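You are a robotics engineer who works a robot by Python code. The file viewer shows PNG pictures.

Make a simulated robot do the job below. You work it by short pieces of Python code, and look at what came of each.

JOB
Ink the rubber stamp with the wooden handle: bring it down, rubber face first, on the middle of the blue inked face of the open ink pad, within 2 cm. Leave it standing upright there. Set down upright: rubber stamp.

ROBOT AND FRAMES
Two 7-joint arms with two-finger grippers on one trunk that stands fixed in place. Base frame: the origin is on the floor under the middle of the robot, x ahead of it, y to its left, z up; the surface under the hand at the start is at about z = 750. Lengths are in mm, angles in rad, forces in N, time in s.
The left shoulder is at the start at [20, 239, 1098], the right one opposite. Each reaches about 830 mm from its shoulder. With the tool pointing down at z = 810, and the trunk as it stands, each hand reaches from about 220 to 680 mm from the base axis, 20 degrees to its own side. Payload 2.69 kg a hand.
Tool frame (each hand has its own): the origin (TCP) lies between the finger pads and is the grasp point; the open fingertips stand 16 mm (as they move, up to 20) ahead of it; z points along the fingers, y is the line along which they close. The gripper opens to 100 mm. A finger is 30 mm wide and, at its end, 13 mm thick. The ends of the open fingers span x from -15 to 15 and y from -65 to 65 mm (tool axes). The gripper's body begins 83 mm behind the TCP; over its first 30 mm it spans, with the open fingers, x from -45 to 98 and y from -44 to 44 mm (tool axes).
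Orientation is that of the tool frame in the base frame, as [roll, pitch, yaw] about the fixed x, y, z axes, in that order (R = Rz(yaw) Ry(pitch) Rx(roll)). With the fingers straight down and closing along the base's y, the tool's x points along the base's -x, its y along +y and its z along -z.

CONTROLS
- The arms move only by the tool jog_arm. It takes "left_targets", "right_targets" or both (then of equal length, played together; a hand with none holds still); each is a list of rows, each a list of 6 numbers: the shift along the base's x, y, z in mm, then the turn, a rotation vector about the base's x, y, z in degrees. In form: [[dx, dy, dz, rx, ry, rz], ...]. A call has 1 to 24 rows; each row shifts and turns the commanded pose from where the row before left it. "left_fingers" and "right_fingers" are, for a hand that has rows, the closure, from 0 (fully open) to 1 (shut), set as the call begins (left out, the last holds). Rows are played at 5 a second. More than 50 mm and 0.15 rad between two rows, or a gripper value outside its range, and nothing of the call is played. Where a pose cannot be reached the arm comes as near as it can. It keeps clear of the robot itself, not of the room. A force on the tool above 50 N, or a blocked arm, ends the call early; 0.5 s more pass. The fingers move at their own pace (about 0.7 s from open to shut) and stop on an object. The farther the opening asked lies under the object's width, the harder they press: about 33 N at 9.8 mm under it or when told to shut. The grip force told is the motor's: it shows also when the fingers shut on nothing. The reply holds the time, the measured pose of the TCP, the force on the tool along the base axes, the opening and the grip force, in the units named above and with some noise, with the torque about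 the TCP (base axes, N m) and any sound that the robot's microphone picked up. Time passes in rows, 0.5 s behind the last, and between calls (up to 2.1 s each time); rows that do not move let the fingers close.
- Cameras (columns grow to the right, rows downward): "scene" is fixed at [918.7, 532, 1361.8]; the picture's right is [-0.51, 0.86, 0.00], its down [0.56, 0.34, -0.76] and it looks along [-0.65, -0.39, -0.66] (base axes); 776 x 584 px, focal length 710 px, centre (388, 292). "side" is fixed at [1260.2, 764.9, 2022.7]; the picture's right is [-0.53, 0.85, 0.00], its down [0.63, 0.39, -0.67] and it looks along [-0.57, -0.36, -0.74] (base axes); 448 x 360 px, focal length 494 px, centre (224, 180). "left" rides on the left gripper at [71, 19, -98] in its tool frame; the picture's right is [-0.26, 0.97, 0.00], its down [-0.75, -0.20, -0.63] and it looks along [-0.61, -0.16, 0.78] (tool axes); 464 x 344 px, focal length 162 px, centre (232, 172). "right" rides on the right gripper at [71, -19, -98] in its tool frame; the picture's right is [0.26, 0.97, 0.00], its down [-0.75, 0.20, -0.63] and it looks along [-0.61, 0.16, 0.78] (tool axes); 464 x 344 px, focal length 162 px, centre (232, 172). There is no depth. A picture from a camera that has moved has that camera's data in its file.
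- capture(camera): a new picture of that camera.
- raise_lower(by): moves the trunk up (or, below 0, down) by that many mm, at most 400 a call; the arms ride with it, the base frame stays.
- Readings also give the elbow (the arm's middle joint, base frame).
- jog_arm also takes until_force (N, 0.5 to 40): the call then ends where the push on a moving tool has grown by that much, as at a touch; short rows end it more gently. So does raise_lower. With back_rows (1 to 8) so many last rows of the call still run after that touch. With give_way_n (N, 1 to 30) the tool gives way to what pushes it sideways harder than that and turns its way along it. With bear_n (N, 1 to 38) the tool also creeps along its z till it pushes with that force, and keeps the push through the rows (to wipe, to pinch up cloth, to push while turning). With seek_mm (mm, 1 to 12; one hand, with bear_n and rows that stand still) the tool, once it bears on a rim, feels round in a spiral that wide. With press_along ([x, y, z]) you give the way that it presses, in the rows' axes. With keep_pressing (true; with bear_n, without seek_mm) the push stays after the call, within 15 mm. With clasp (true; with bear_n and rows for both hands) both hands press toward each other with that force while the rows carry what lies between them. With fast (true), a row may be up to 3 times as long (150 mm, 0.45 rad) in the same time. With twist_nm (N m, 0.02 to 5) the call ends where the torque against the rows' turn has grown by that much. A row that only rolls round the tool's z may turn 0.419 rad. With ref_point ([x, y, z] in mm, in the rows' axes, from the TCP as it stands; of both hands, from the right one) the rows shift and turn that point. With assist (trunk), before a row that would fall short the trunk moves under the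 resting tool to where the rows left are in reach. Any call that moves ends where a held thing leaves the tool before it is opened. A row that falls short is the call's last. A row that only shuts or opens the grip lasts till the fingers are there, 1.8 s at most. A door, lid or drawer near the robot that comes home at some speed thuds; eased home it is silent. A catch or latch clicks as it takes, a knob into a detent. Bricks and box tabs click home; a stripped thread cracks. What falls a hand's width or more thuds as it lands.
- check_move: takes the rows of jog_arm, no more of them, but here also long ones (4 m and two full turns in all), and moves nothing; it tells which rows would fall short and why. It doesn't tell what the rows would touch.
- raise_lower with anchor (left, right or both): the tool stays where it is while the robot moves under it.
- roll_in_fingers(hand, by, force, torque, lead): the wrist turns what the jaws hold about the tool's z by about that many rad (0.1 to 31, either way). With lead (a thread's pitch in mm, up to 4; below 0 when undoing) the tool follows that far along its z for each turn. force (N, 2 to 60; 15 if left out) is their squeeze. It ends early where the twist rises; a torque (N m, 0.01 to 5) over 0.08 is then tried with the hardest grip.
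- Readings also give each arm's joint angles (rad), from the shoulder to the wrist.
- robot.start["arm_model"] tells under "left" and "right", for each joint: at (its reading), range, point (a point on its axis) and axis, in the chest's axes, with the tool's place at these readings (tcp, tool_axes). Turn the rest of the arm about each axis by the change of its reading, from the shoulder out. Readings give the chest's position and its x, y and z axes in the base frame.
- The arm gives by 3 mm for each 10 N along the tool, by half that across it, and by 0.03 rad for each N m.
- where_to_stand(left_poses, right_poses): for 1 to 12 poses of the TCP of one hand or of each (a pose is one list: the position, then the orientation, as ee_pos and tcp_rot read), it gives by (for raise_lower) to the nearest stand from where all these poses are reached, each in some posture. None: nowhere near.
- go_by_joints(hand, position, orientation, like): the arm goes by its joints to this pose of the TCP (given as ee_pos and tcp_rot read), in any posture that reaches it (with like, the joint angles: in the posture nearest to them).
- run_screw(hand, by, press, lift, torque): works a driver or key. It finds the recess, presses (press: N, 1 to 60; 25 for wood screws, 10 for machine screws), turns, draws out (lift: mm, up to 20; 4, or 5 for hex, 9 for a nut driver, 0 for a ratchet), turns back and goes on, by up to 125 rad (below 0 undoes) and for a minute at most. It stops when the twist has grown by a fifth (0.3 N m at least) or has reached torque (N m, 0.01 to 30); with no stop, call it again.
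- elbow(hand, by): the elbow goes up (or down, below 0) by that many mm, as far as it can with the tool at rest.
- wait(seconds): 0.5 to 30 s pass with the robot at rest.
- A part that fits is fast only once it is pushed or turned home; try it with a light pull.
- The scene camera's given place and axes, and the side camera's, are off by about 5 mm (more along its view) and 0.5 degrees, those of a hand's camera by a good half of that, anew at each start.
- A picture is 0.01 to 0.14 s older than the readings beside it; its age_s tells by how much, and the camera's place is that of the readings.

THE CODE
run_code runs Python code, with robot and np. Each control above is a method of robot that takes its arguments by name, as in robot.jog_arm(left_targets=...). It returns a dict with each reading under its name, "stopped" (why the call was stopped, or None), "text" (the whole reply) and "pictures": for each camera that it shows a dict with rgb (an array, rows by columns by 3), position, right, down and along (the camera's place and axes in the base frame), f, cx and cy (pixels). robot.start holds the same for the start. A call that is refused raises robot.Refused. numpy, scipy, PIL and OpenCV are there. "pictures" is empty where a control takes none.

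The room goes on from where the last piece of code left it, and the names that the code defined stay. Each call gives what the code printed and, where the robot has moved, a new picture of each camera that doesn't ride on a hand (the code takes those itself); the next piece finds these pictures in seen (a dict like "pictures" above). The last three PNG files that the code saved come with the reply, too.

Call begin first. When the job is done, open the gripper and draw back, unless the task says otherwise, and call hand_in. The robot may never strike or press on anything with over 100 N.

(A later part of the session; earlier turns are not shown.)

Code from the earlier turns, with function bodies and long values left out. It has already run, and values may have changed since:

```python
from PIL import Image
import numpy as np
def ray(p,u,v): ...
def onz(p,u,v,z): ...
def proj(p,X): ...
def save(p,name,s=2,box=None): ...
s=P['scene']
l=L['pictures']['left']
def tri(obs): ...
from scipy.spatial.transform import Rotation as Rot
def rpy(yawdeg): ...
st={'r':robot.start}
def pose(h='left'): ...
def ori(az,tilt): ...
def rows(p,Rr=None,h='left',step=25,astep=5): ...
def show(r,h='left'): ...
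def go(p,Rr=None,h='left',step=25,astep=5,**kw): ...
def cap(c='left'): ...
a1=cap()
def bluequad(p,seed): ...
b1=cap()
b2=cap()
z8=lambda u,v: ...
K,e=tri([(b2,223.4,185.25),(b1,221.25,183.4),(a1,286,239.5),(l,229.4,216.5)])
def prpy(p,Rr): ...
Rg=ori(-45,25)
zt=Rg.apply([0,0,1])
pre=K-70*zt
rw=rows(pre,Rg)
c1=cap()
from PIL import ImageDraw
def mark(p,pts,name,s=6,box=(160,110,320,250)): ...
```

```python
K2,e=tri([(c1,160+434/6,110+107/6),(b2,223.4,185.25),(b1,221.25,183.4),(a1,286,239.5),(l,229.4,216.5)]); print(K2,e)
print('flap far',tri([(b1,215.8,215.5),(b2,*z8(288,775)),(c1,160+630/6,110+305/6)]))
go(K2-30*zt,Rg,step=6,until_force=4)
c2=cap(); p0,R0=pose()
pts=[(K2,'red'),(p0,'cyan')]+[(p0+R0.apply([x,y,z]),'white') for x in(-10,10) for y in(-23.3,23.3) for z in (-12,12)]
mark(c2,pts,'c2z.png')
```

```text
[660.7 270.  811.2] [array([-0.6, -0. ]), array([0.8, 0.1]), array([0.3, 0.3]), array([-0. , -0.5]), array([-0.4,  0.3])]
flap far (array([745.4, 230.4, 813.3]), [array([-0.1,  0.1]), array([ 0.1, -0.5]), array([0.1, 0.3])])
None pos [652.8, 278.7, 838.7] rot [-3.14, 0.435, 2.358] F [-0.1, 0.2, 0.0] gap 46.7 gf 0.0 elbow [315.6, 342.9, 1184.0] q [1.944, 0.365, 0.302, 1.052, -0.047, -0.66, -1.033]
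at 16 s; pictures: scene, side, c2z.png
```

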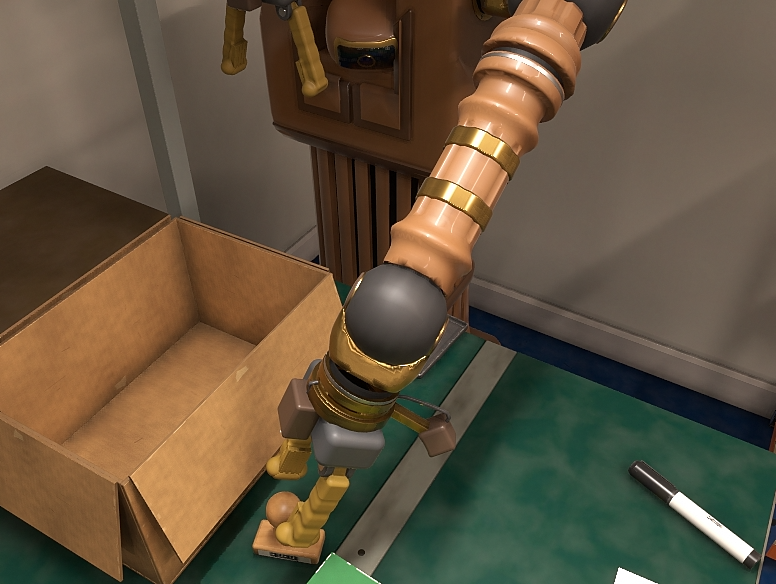

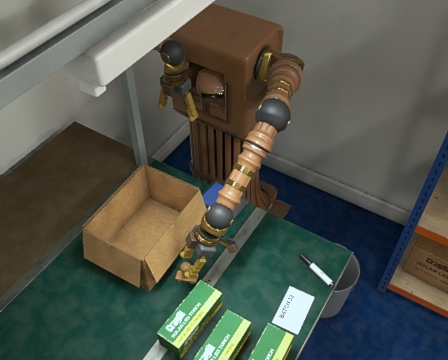

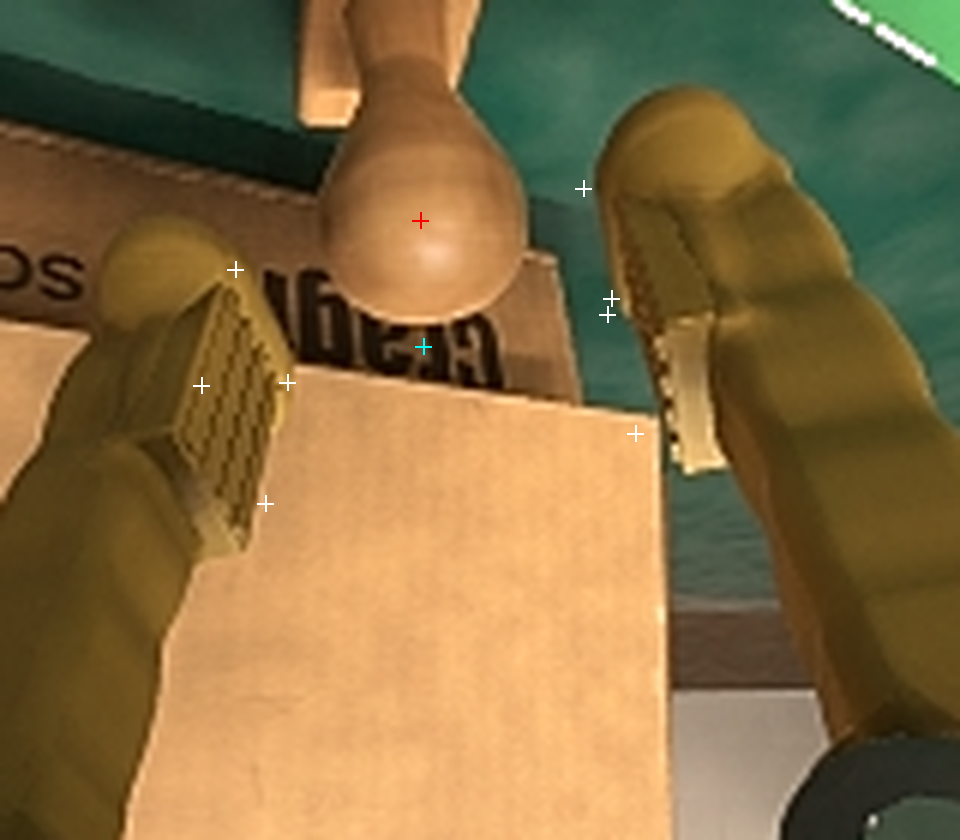

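```python
go(K2+np.array([0.3,0.7,0.5]),Rg,step=3,until_force=3)
c3=cap(); p0,R0=pose()
mark(c3,[(K2,'red'),(p0,'cyan')],'c3z.png'); save(cap('scene'),'s.png',4,(200,400,420,584))
```

```text
None pos [661.9, 271.0, 811.3] rot [3.14, 0.435, 2.355] F [-0.5, -0.5, -0.2] gap 46.7 gf 0.2 elbow [323.8, 335.7, 1156.2] q [1.852, 0.335, 0.326, 0.96, -0.037, -0.661, -1.042]
at 19 s; pictures: scene, side, c3z.png, s.png
```

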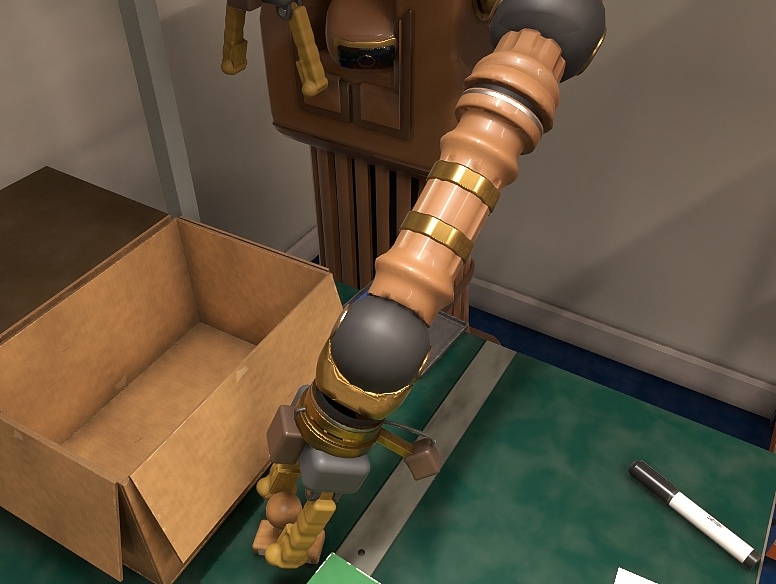

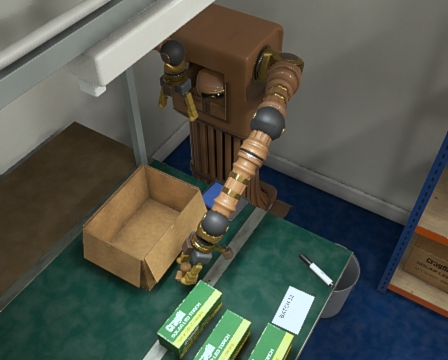

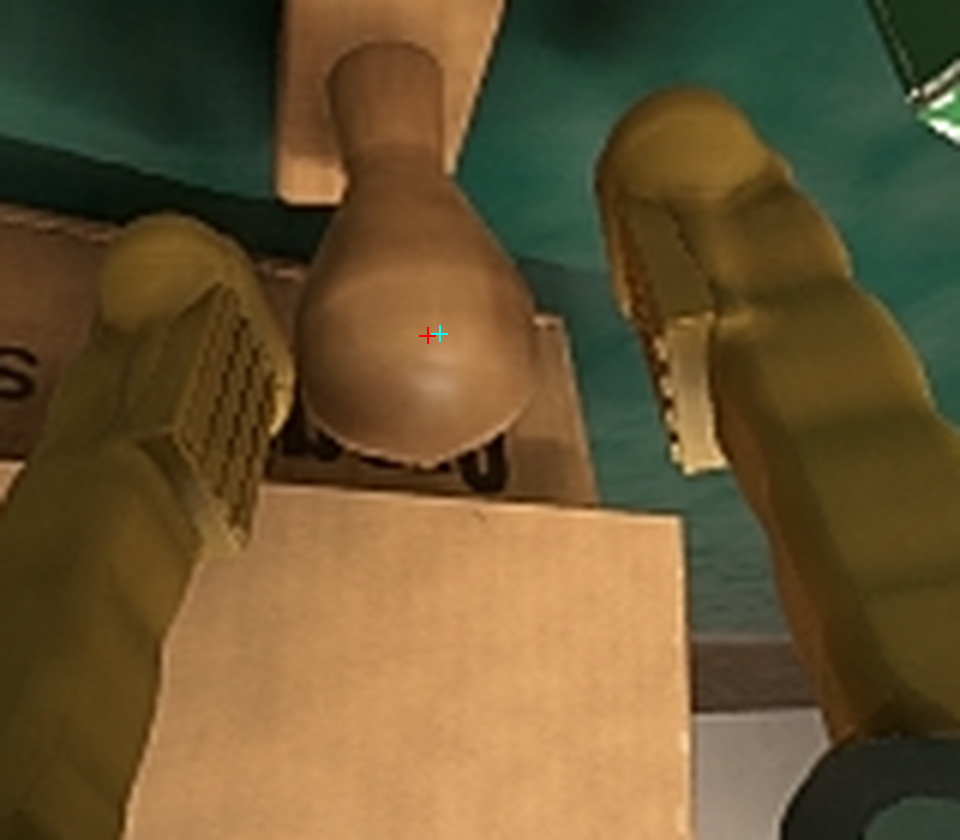

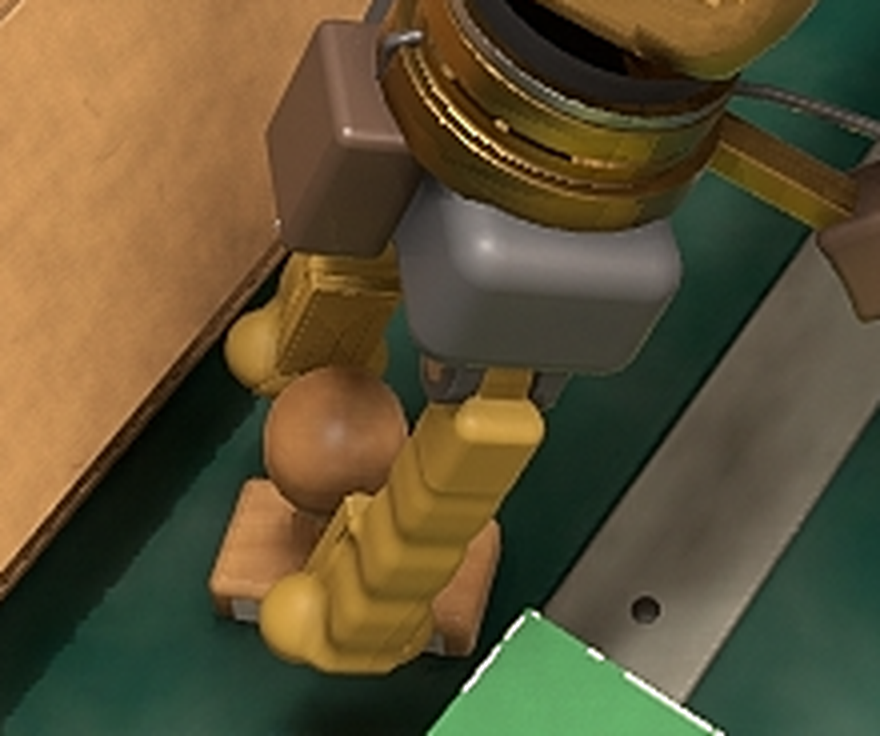

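```python
d=Rg.apply([0,-2.2,0])
r_=robot.jog_arm(left_targets=[[float(x) for x in d]+[0,0,0],[0]*6]); show(r_)
r_=robot.jog_arm(left_targets=[[0]*6]*2,left_fingers=0.65); show(r_)
r_=robot.jog_arm(left_targets=[[0]*6]*4,left_fingers=0.78); show(r_); st['r']=r_
G,RG=pose(); c4=cap(); save(c4,'c4.png',4,(140,50,330,240))
r_=robot.jog_arm(left_targets=[[0,1,5,0,0,0]]*6+[[0]*6]*3); show(r_); st['r']=r_
c5=cap(); save(c5,'c5.png',4,(140,50,330,240))
```

```text
None pos [661.2, 269.8, 811.1] rot [-3.141, 0.438, 2.359] F [0.4, -0.3, 0.7] gap 46.7 gf 0.1 elbow [322.7, 335.4, 1156.8] q [1.855, 0.335, 0.325, 0.972, -0.037, -0.651, -1.04]
None pos [658.9, 267.9, 808.9] rot [-3.139, 0.438, 2.359] F [0.9, 0.0, 0.9] gap 34.8 gf 0.0 elbow [322.7, 335.4, 1156.8] q [1.855, 0.335, 0.325, 0.976, -0.037, -0.649, -1.04]
None pos [659.0, 268.1, 809.1] rot [-3.136, 0.437, 2.36] F [-0.2, -0.6, -0.2] gap 25.0 gf 7.7 elbow [325.1, 337.9, 1157.5] q [1.855, 0.337, 0.326, 0.972, -0.035, -0.656, -1.042]
None pos [658.7, 273.9, 840.1] rot [-3.136, 0.437, 2.36] F [-0.1, -0.7, -1.3] gap 25.0 gf 8.0 elbow [316.3, 339.6, 1176.1] q [1.927, 0.349, 0.311, 1.004, -0.044, -0.691, -1.026]
at 23 s; pictures: scene, side, c4.png, c5.png
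```

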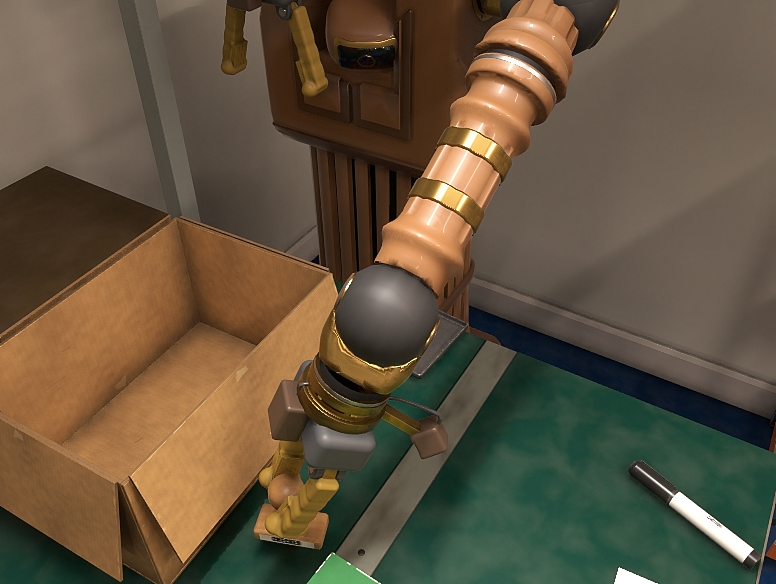

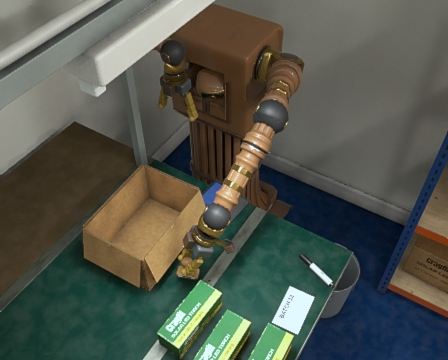

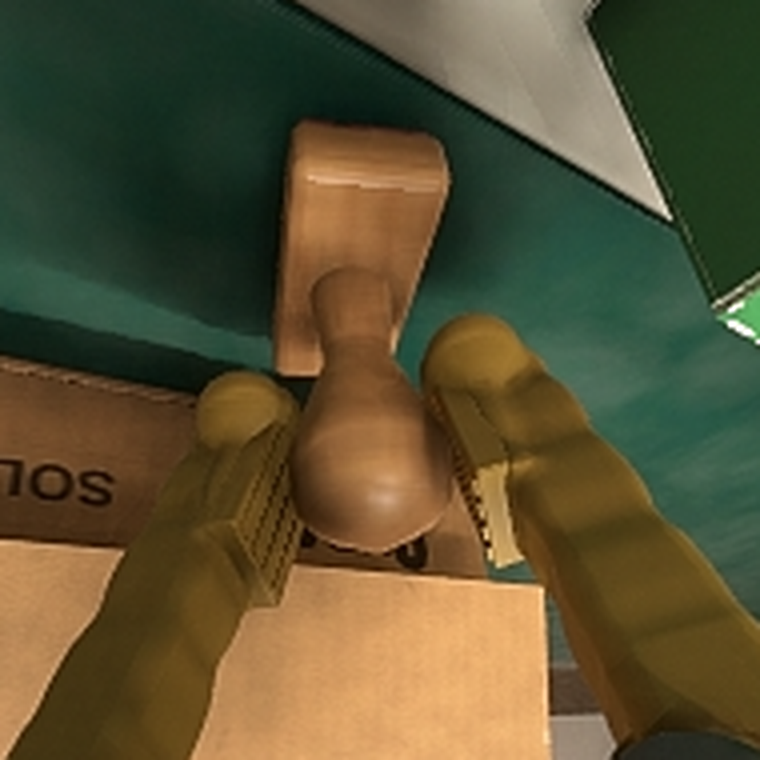

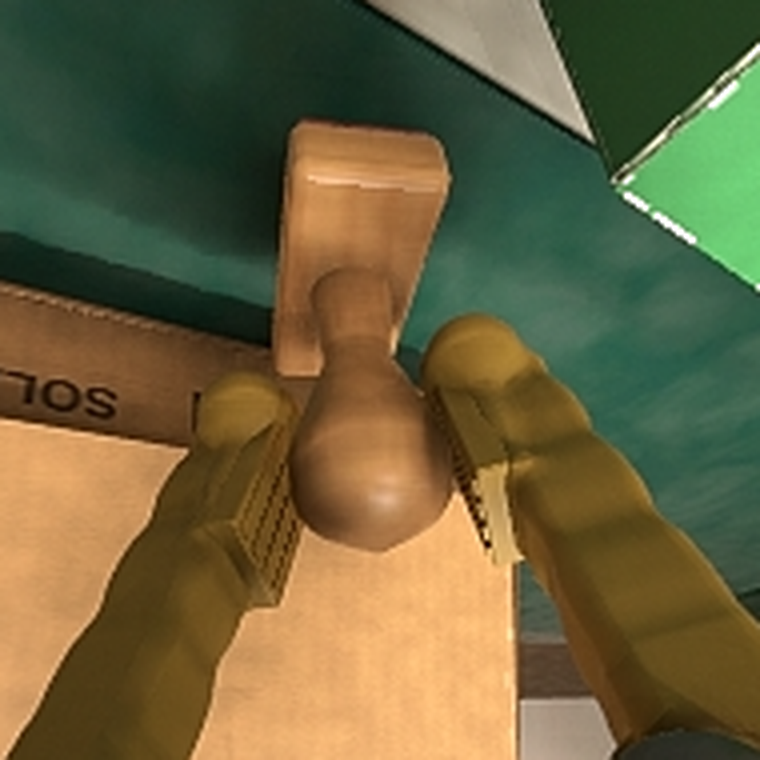

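```python
r_=robot.jog_arm(left_targets=[[0]*6]*3,left_fingers=0.82); show(r_); st['r']=r_
go([630,295,875],RG,step=12)
go([480,315,875],RG,step=18)
Rp=Rot.from_euler('z',64.6,degrees=True)*RG
print(robot.check_move(left_targets=rows([360,270,875],Rp)+[[-8,-101,0,0,0,0],[0,0,-58,0,0,0]])['text'])
c6=cap(); save(c6,'c6.png',4,(140,50,330,240))
```

```text
None pos [658.7, 273.9, 840.1] rot [-3.139, 0.437, 2.356] F [0.3, -0.1, -0.2] gap 25.0 gf 18.6 elbow [316.5, 341.0, 1180.6] q [1.927, 0.351, 0.311, 1.007, -0.045, -0.686, -1.03]
None pos [630.9, 296.4, 875.2] rot [-3.141, 0.437, 2.357] F [0.6, -0.6, 0.4] gap 25.0 gf 18.4 elbow [292.2, 362.9, 1221.2] q [2.089, 0.426, 0.26, 1.204, -0.075, -0.654, -1.031]
None pos [480.2, 315.4, 875.8] rot [-3.132, 0.44, 2.362] F [0.1, -0.2, -0.1] gap 25.0 gf 18.6 elbow [207.3, 417.9, 1291.2] q [2.485, 0.592, 0.007, 1.911, -0.136, -0.312, -1.084]
every row is in reach
at 28 s; pictures: scene, side, c6.png
```

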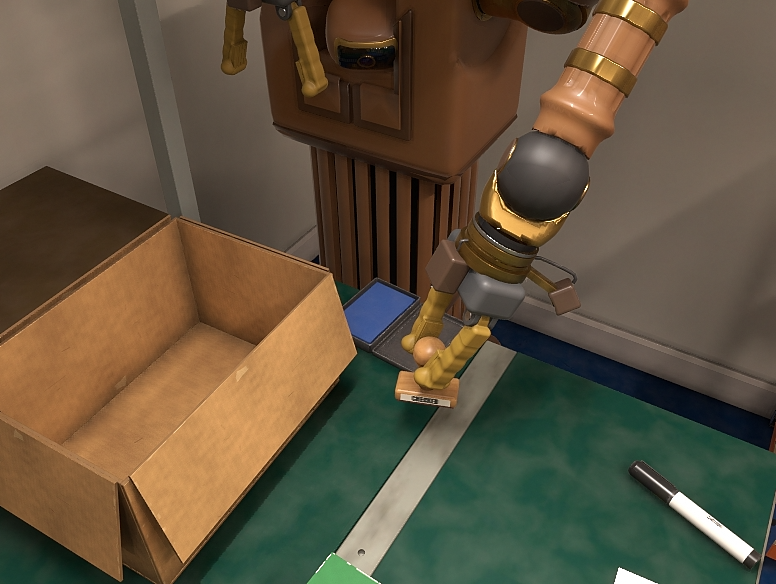

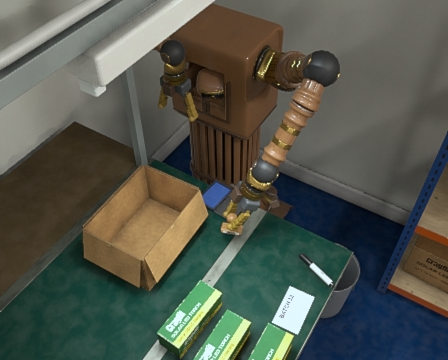

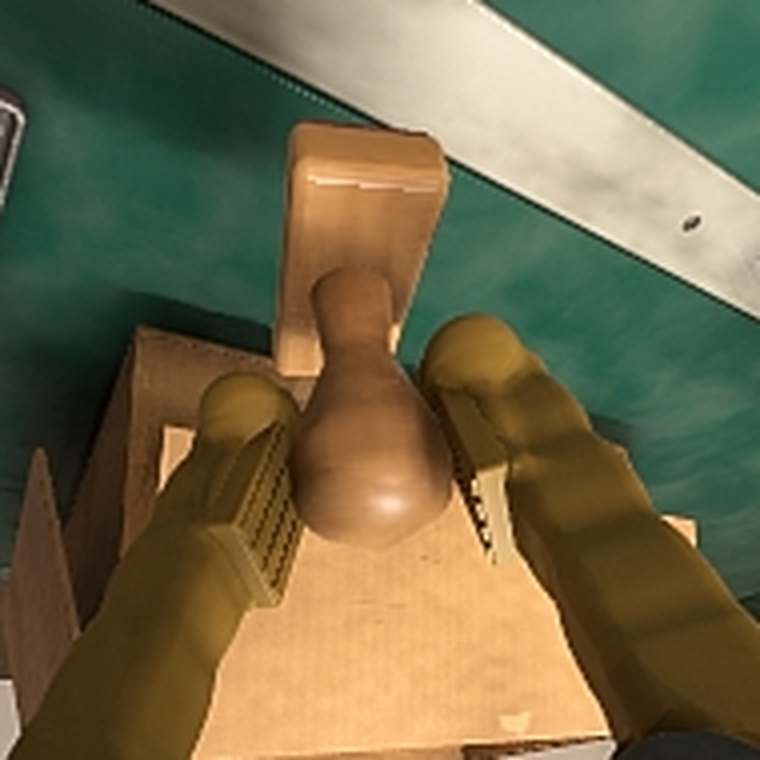

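```python
go([365,270,870],Rp,step=12,astep=4)
go([353,169,850],Rp,step=12)
st['r']=robot.wait(seconds=0.6); show(st['r'])
d1=cap(); p0,R0=pose()
def padpts(c=(352.5,169),z=762):
    Rz=Rot.from_euler('z',-4.4,degrees=True)
    return [np.array([c[0],c[1],z])+Rz.apply([a*50,b*31.2,0]) for a in(-1,1) for b in(-1,1)]
mark(d1,[(q,'red') for q in padpts()]+[(np.array([352.5,169,762]),'yellow')],'d1.png',4,(120,10,350,230))
save(cap('scene'),'s.png',4,(300,200,520,400))
```

```text
None pos [363.8, 268.9, 872.1] rot [-3.132, 0.436, -2.794] F [0.0, -0.5, 0.0] gap 25.0 gf 18.4 elbow [214.2, 282.6, 1353.1] q [2.583, 0.141, 0.051, 2.524, 0.604, 0.463, -0.33]
None pos [353.8, 170.3, 847.7] rot [-3.133, 0.437, -2.795] F [0.1, 0.9, -1.0] gap 25.0 gf 18.4 elbow [237.6, 182.0, 1335.2] q [2.489, -0.138, 0.36, 2.475, 0.85, 0.524, -0.157]
None pos [351.8, 169.0, 848.5] rot [3.14, 0.442, -2.8] F [0.3, -0.4, -0.6] gap 25.0 gf 18.3 elbow [231.7, 175.7, 1335.2] q [2.491, -0.154, 0.363, 2.473, 0.862, 0.524, -0.157]
at 36 s; pictures: scene, side, d1.png, s.png
```

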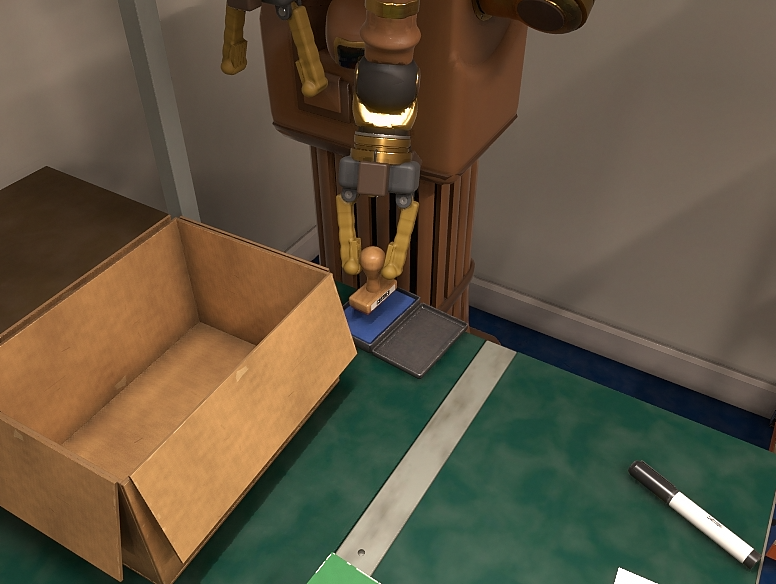

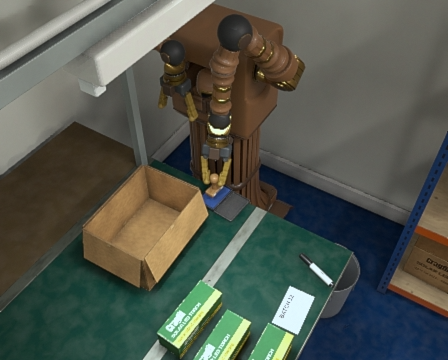

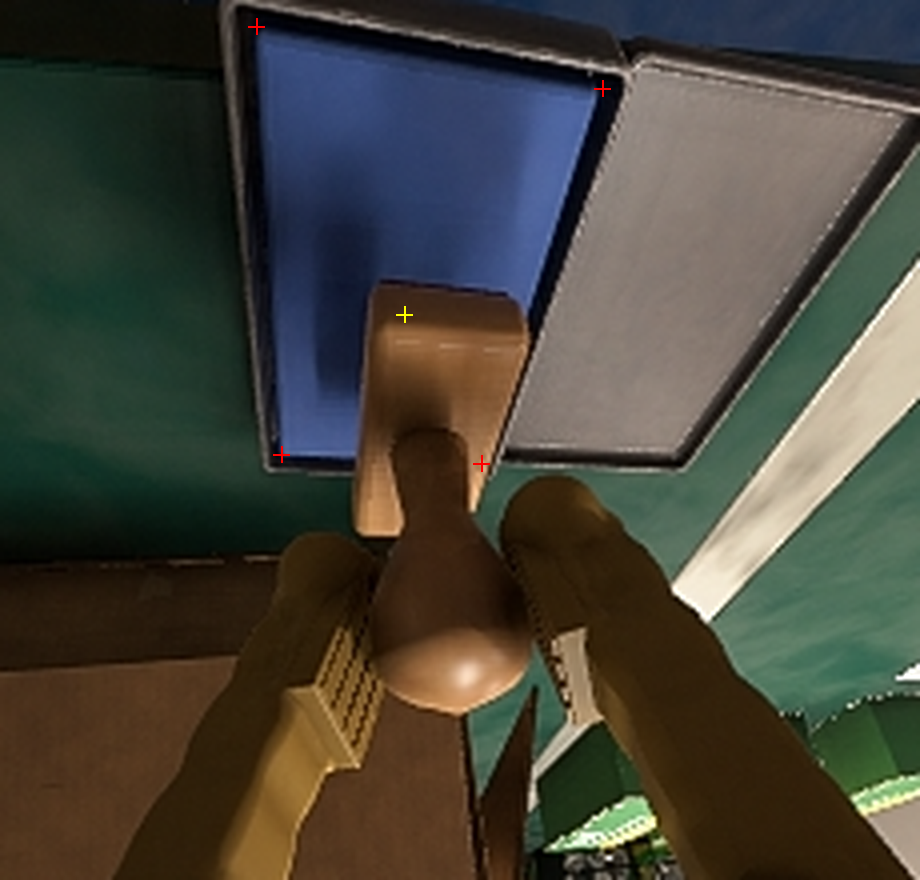

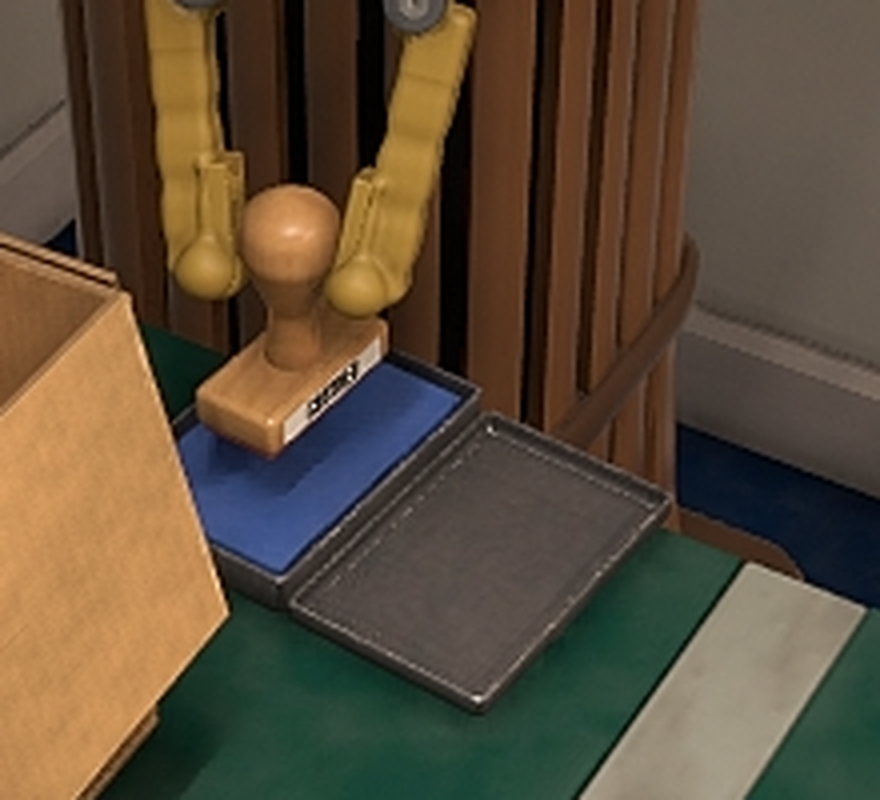

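```python
r_=robot.jog_arm(left_targets=[[0,0,-5,0,0,0]]*3+[[0]*6],until_force=4); show(r_)
r_=robot.jog_arm(left_targets=[[0,0,-1,0,0,0]]*20,until_force=4); show(r_)
st['r']=robot.wait(seconds=1); show(st['r']); print(st['r']['left_torque'])
d2=cap()
mark(d2,[(q,'red') for q in padpts()]+[(np.array([352.5,169,762]),'yellow')],'d2.png',4,(120,10,350,230))
save(cap('scene'),'s.png',4,(300,200,520,400))
```

```text
None pos [353.5, 169.0, 831.5] rot [3.14, 0.442, -2.8] F [0.1, -0.6, -0.2] gap 25.0 gf 18.3 elbow [251.6, 188.5, 1319.3] q [2.419, -0.127, 0.367, 2.459, 0.838, 0.588, -0.155]
stopped in row 12 (left hand): the force on the tool changed by as much as was asked; the commanded pose now lies on the row's line, as far along as the tool got pos [353.2, 169.6, 826.2] rot [3.14, 0.442, -2.8] F [-0.2, -0.7, -0.1] gap 25.0 gf 18.8 elbow [260.5, 188.0, 1311.7] q [2.386, -0.124, 0.363, 2.449, 0.82, 0.609, -0.143]
None pos [353.0, 169.2, 826.0] rot [3.14, 0.442, -2.8] F [0.0, 0.5, -1.7] gap 25.0 gf 19.0 elbow [260.5, 188.0, 1311.7] q [2.386, -0.126, 0.365, 2.449, 0.82, 0.611, -0.141]
[-0.02, -0.01, 0.01]
at 41 s; pictures: scene, side, d2.png, s.png
```

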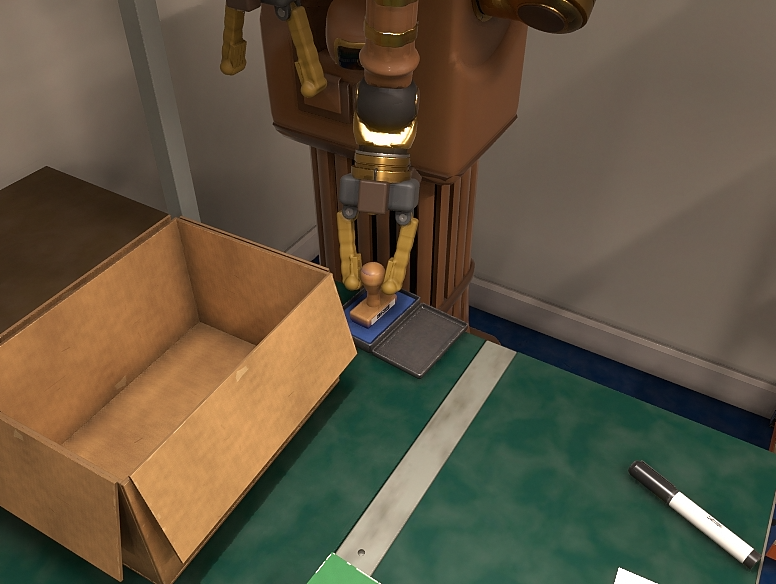

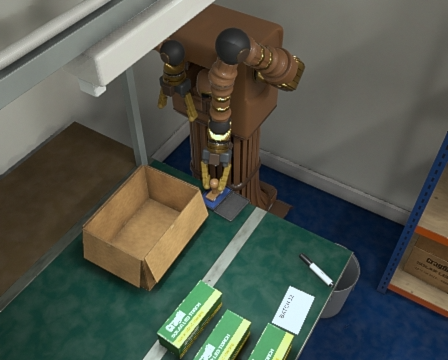

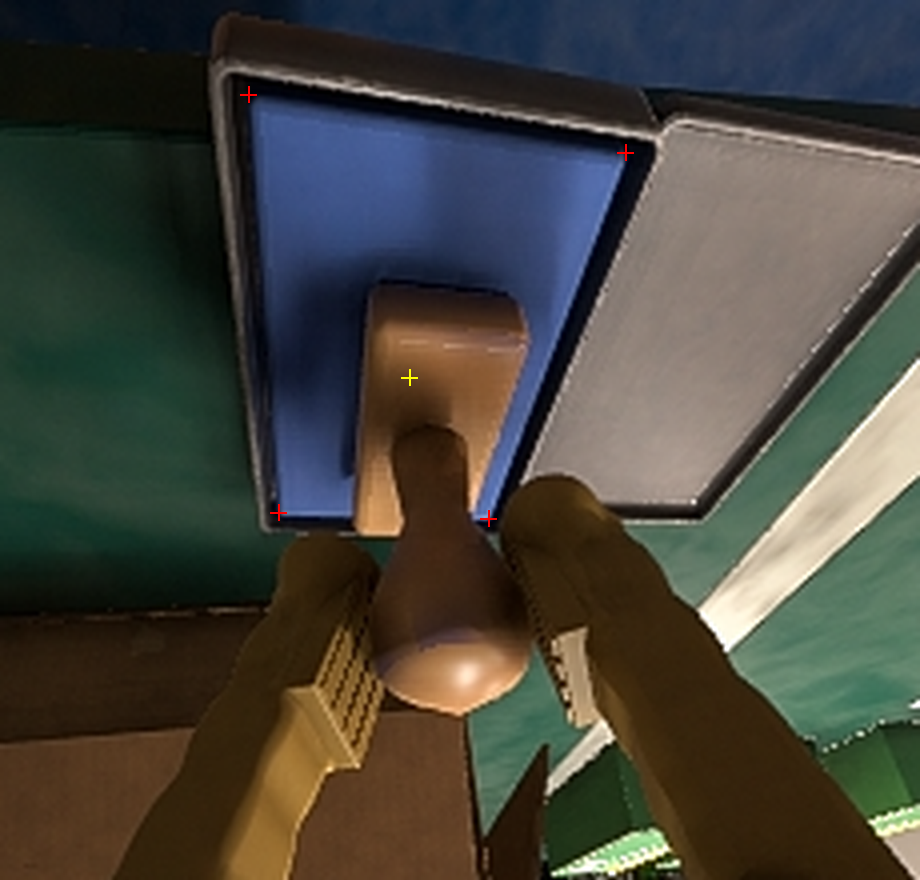

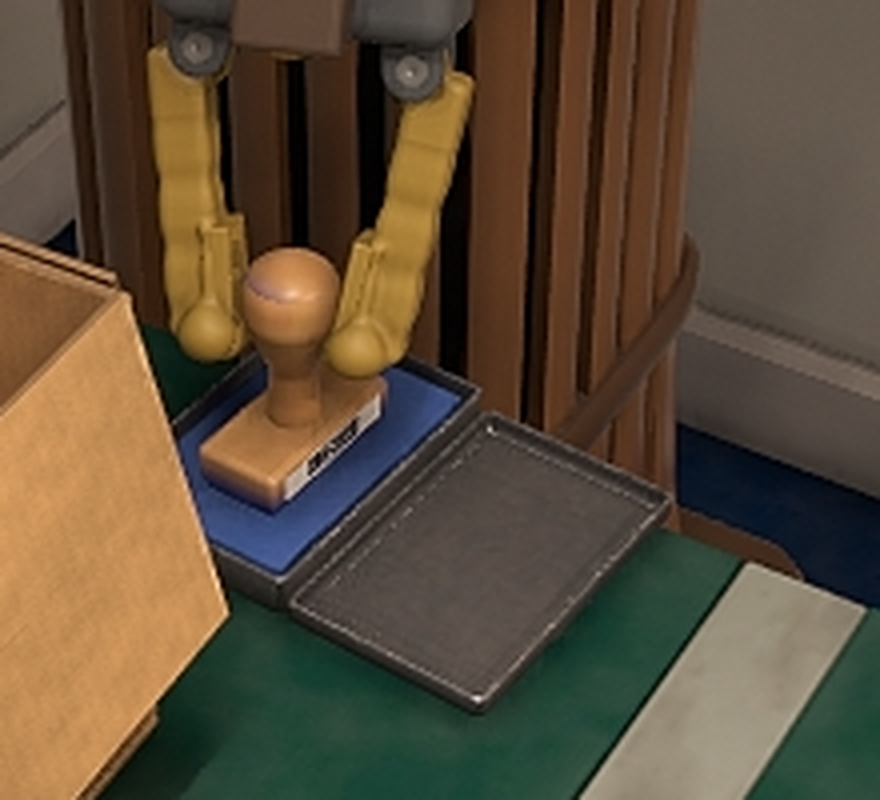

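```python
for i in range(7):
    robot.jog_arm(left_targets=[[0,0,-0.8,0,0,0]])
    r_=robot.wait(seconds=0.8); st['r']=r_
    print(r_['left_ee_pos'],r_['left_ft_force'],r_['left_torque'])
    if r_['left_ft_force'][2]>3: break
d3=cap()
mark(d3,[(q,'red') for q in padpts()]+[(np.array([352.5,169,762]),'yellow')],'d2.png',4,(120,10,350,230))
save(cap('scene'),'s.png',4,(300,200,520,400))
```

```text
[354.2, 167.3, 824.3] [0.8, 1.1, 1.8] [0.01, -0.01, 0.03]
[354.1, 167.3, 824.2] [0.4, 0.4, 1.2] [-0.01, -0.02, 0.01]
[352.0, 168.9, 824.3] [1.2, 0.1, 4.0] [-0.04, -0.02, -0.03]
at 45 s; pictures: scene, side, d2.png, s.png
```

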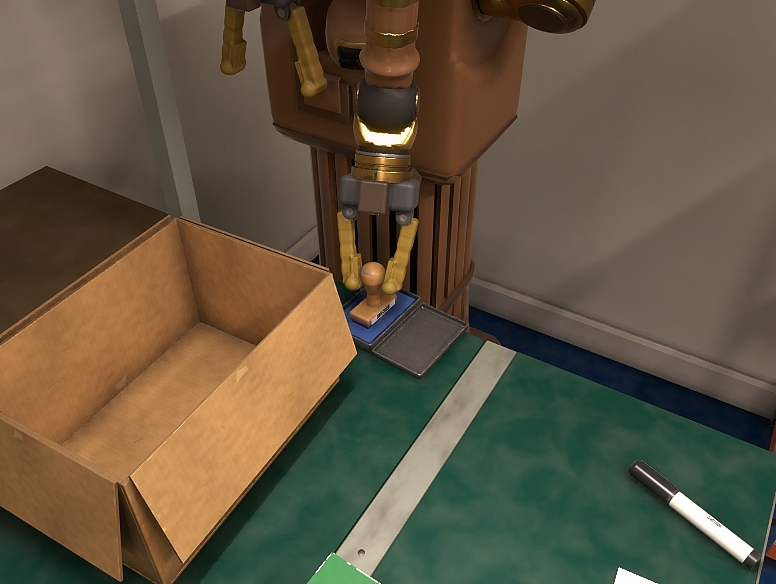

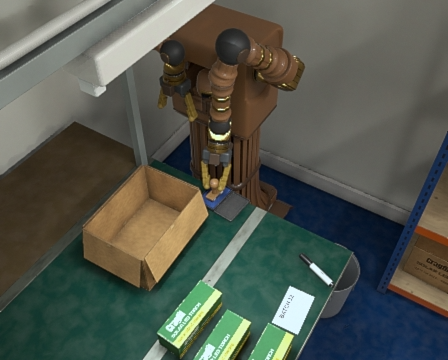

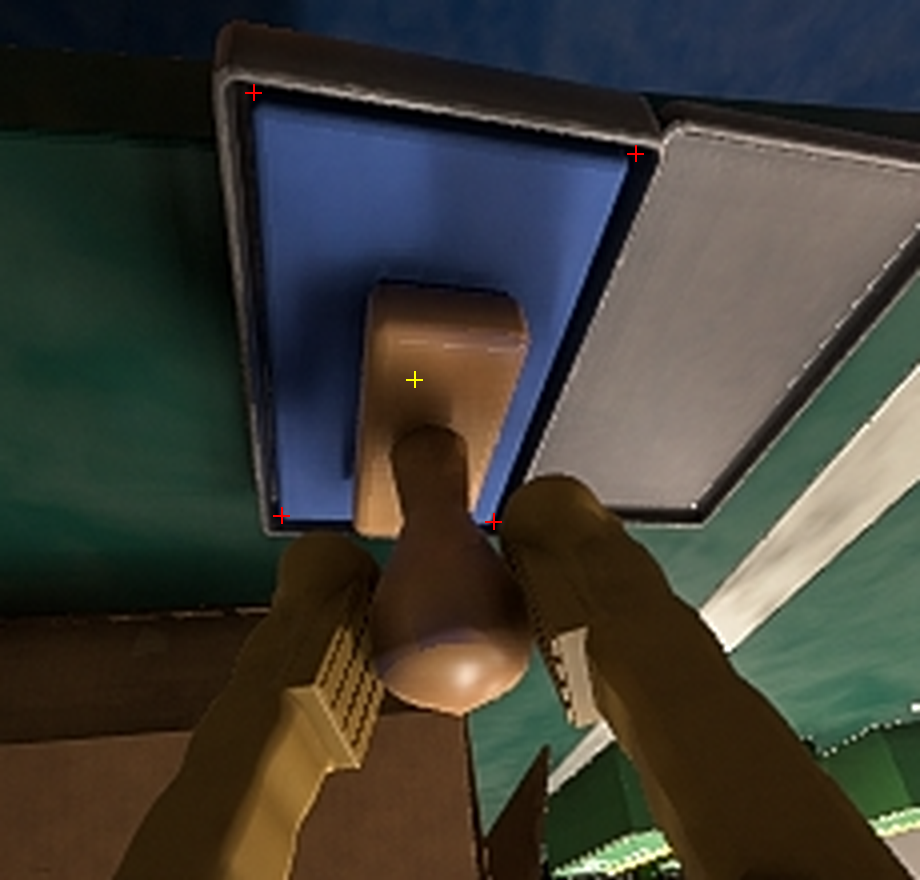

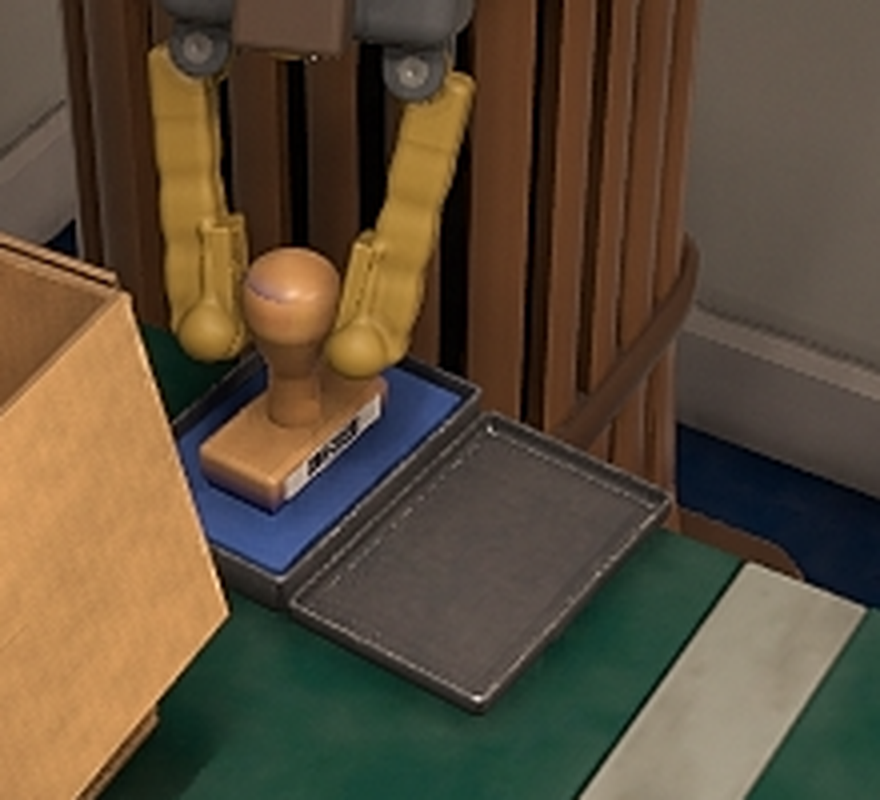

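```python
for f in (0.76,0.70,0.55,0.3):
    r_=robot.jog_arm(left_targets=[[0]*6]*2,left_fingers=f); show(r_)
up=[[0,0,8,0,0,0]]*9+[[0]*6]
c=robot.check_move(left_targets=up)['text']; print(c)
r_=robot.jog_arm(left_targets=up,until_force=5); show(r_); st['r']=r_
e1=cap(); save(e1,'e1.png',4,(120,0,350,220))
```

```text
None pos [354.2, 168.4, 822.4] rot [-3.141, 0.44, -2.799] F [0.0, 0.2, -0.7] gap 24.6 gf 0.8 elbow [257.5, 189.3, 1306.9] q [2.374, -0.12, 0.363, 2.447, 0.81, 0.618, -0.138]
None pos [353.4, 168.2, 821.9] rot [-3.14, 0.439, -2.8] F [-0.6, -0.3, -0.6] gap 29.5 gf 0.1 elbow [262.7, 191.3, 1307.0] q [2.374, -0.117, 0.363, 2.45, 0.806, 0.62, -0.136]
None pos [354.1, 170.2, 823.0] rot [-3.14, 0.438, -2.791] F [1.1, 0.4, -0.2] gap 44.5 gf 0.0 elbow [259.3, 188.4, 1311.3] q [2.375, -0.119, 0.361, 2.445, 0.813, 0.614, -0.136]
None pos [353.9, 169.7, 823.0] rot [-3.139, 0.438, -2.791] F [0.1, 0.1, -0.9] gap 69.6 gf 0.1 elbow [259.3, 188.4, 1311.3] q [2.375, -0.12, 0.363, 2.447, 0.813, 0.614, -0.136]
every row is in reach
None pos [353.0, 167.1, 894.4] rot [-3.138, 0.437, -2.795] F [-0.2, 0.2, 0.8] gap 69.6 gf 0.0 elbow [177.7, 171.4, 1370.8] q [2.712, -0.175, 0.37, 2.498, 1.086, 0.344, -0.358]
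at 52 s; pictures: scene, side, e1.png
```

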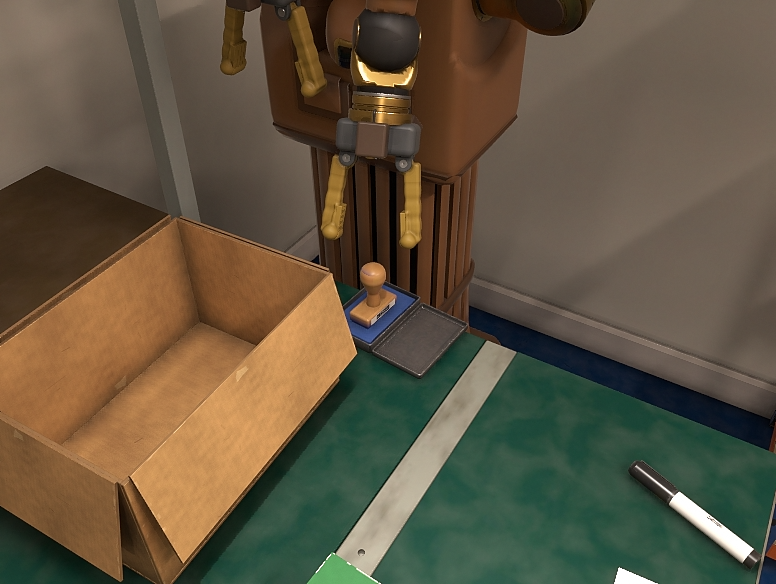

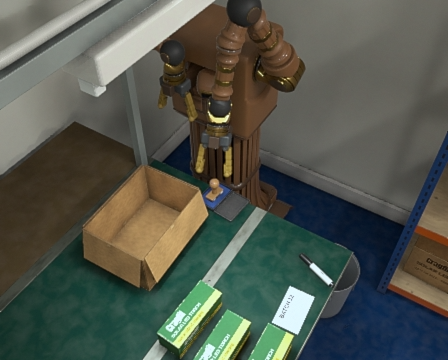

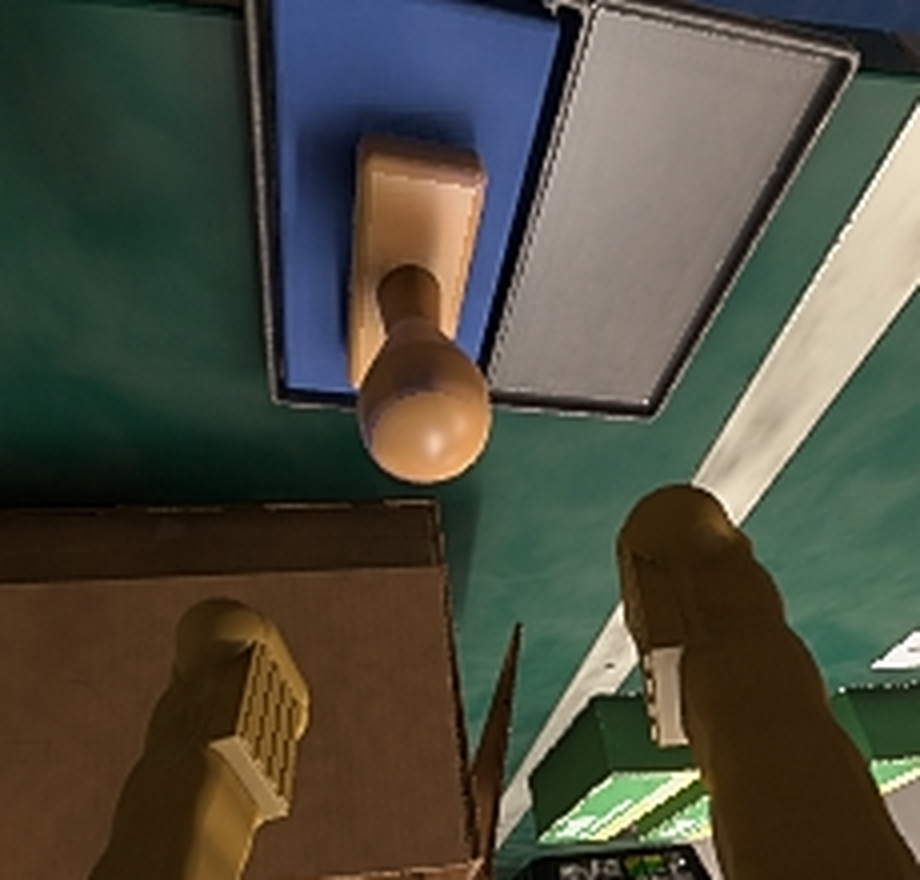

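```python
print(robot.check_move(left_targets=rows([375,200,950],ori(0,0)))['text'])
go([375,200,950],ori(0,0),step=12,astep=3,left_fingers=0.0); st['r']=robot.wait(seconds=0.6)
e2=cap(); mark(e2,[(np.array([352.5,169,762]),'yellow')],'e2.png',6,(160,40,300,170))
go([363,350,987],ori(0,0)); robot.wait(seconds=2)
s2=cap('scene')
A=np.array(s['rgb']).astype(float);B=np.array(s2['rgb']).astype(float)
Image.fromarray(np.clip(np.abs(A-B)*3,0,255).astype(np.uint8)).save('diff.png')
save(s2,'s.png',6,(320,240,480,390))
```

```text
every row is in reach
None pos [375.1, 202.8, 950.7] rot [3.14, -0.001, 3.14] F [0.4, 0.2, 0.5] gap 99.6 gf 0.1 elbow [190.9, 395.0, 1323.7] q [2.585, 0.548, 0.548, 2.169, 2.18, 0.93, -2.173]
None pos [361.2, 350.8, 985.8] rot [3.14, 0.0, 3.138] F [0.1, 0.0, 0.0] gap 99.6 gf 0.0 elbow [94.0, 501.4, 1268.7] q [2.89, 0.984, 0.291, 2.126, 2.051, 1.265, -2.498]
at 60 s; pictures: scene, side, e2.png, diff.png, s.png
```

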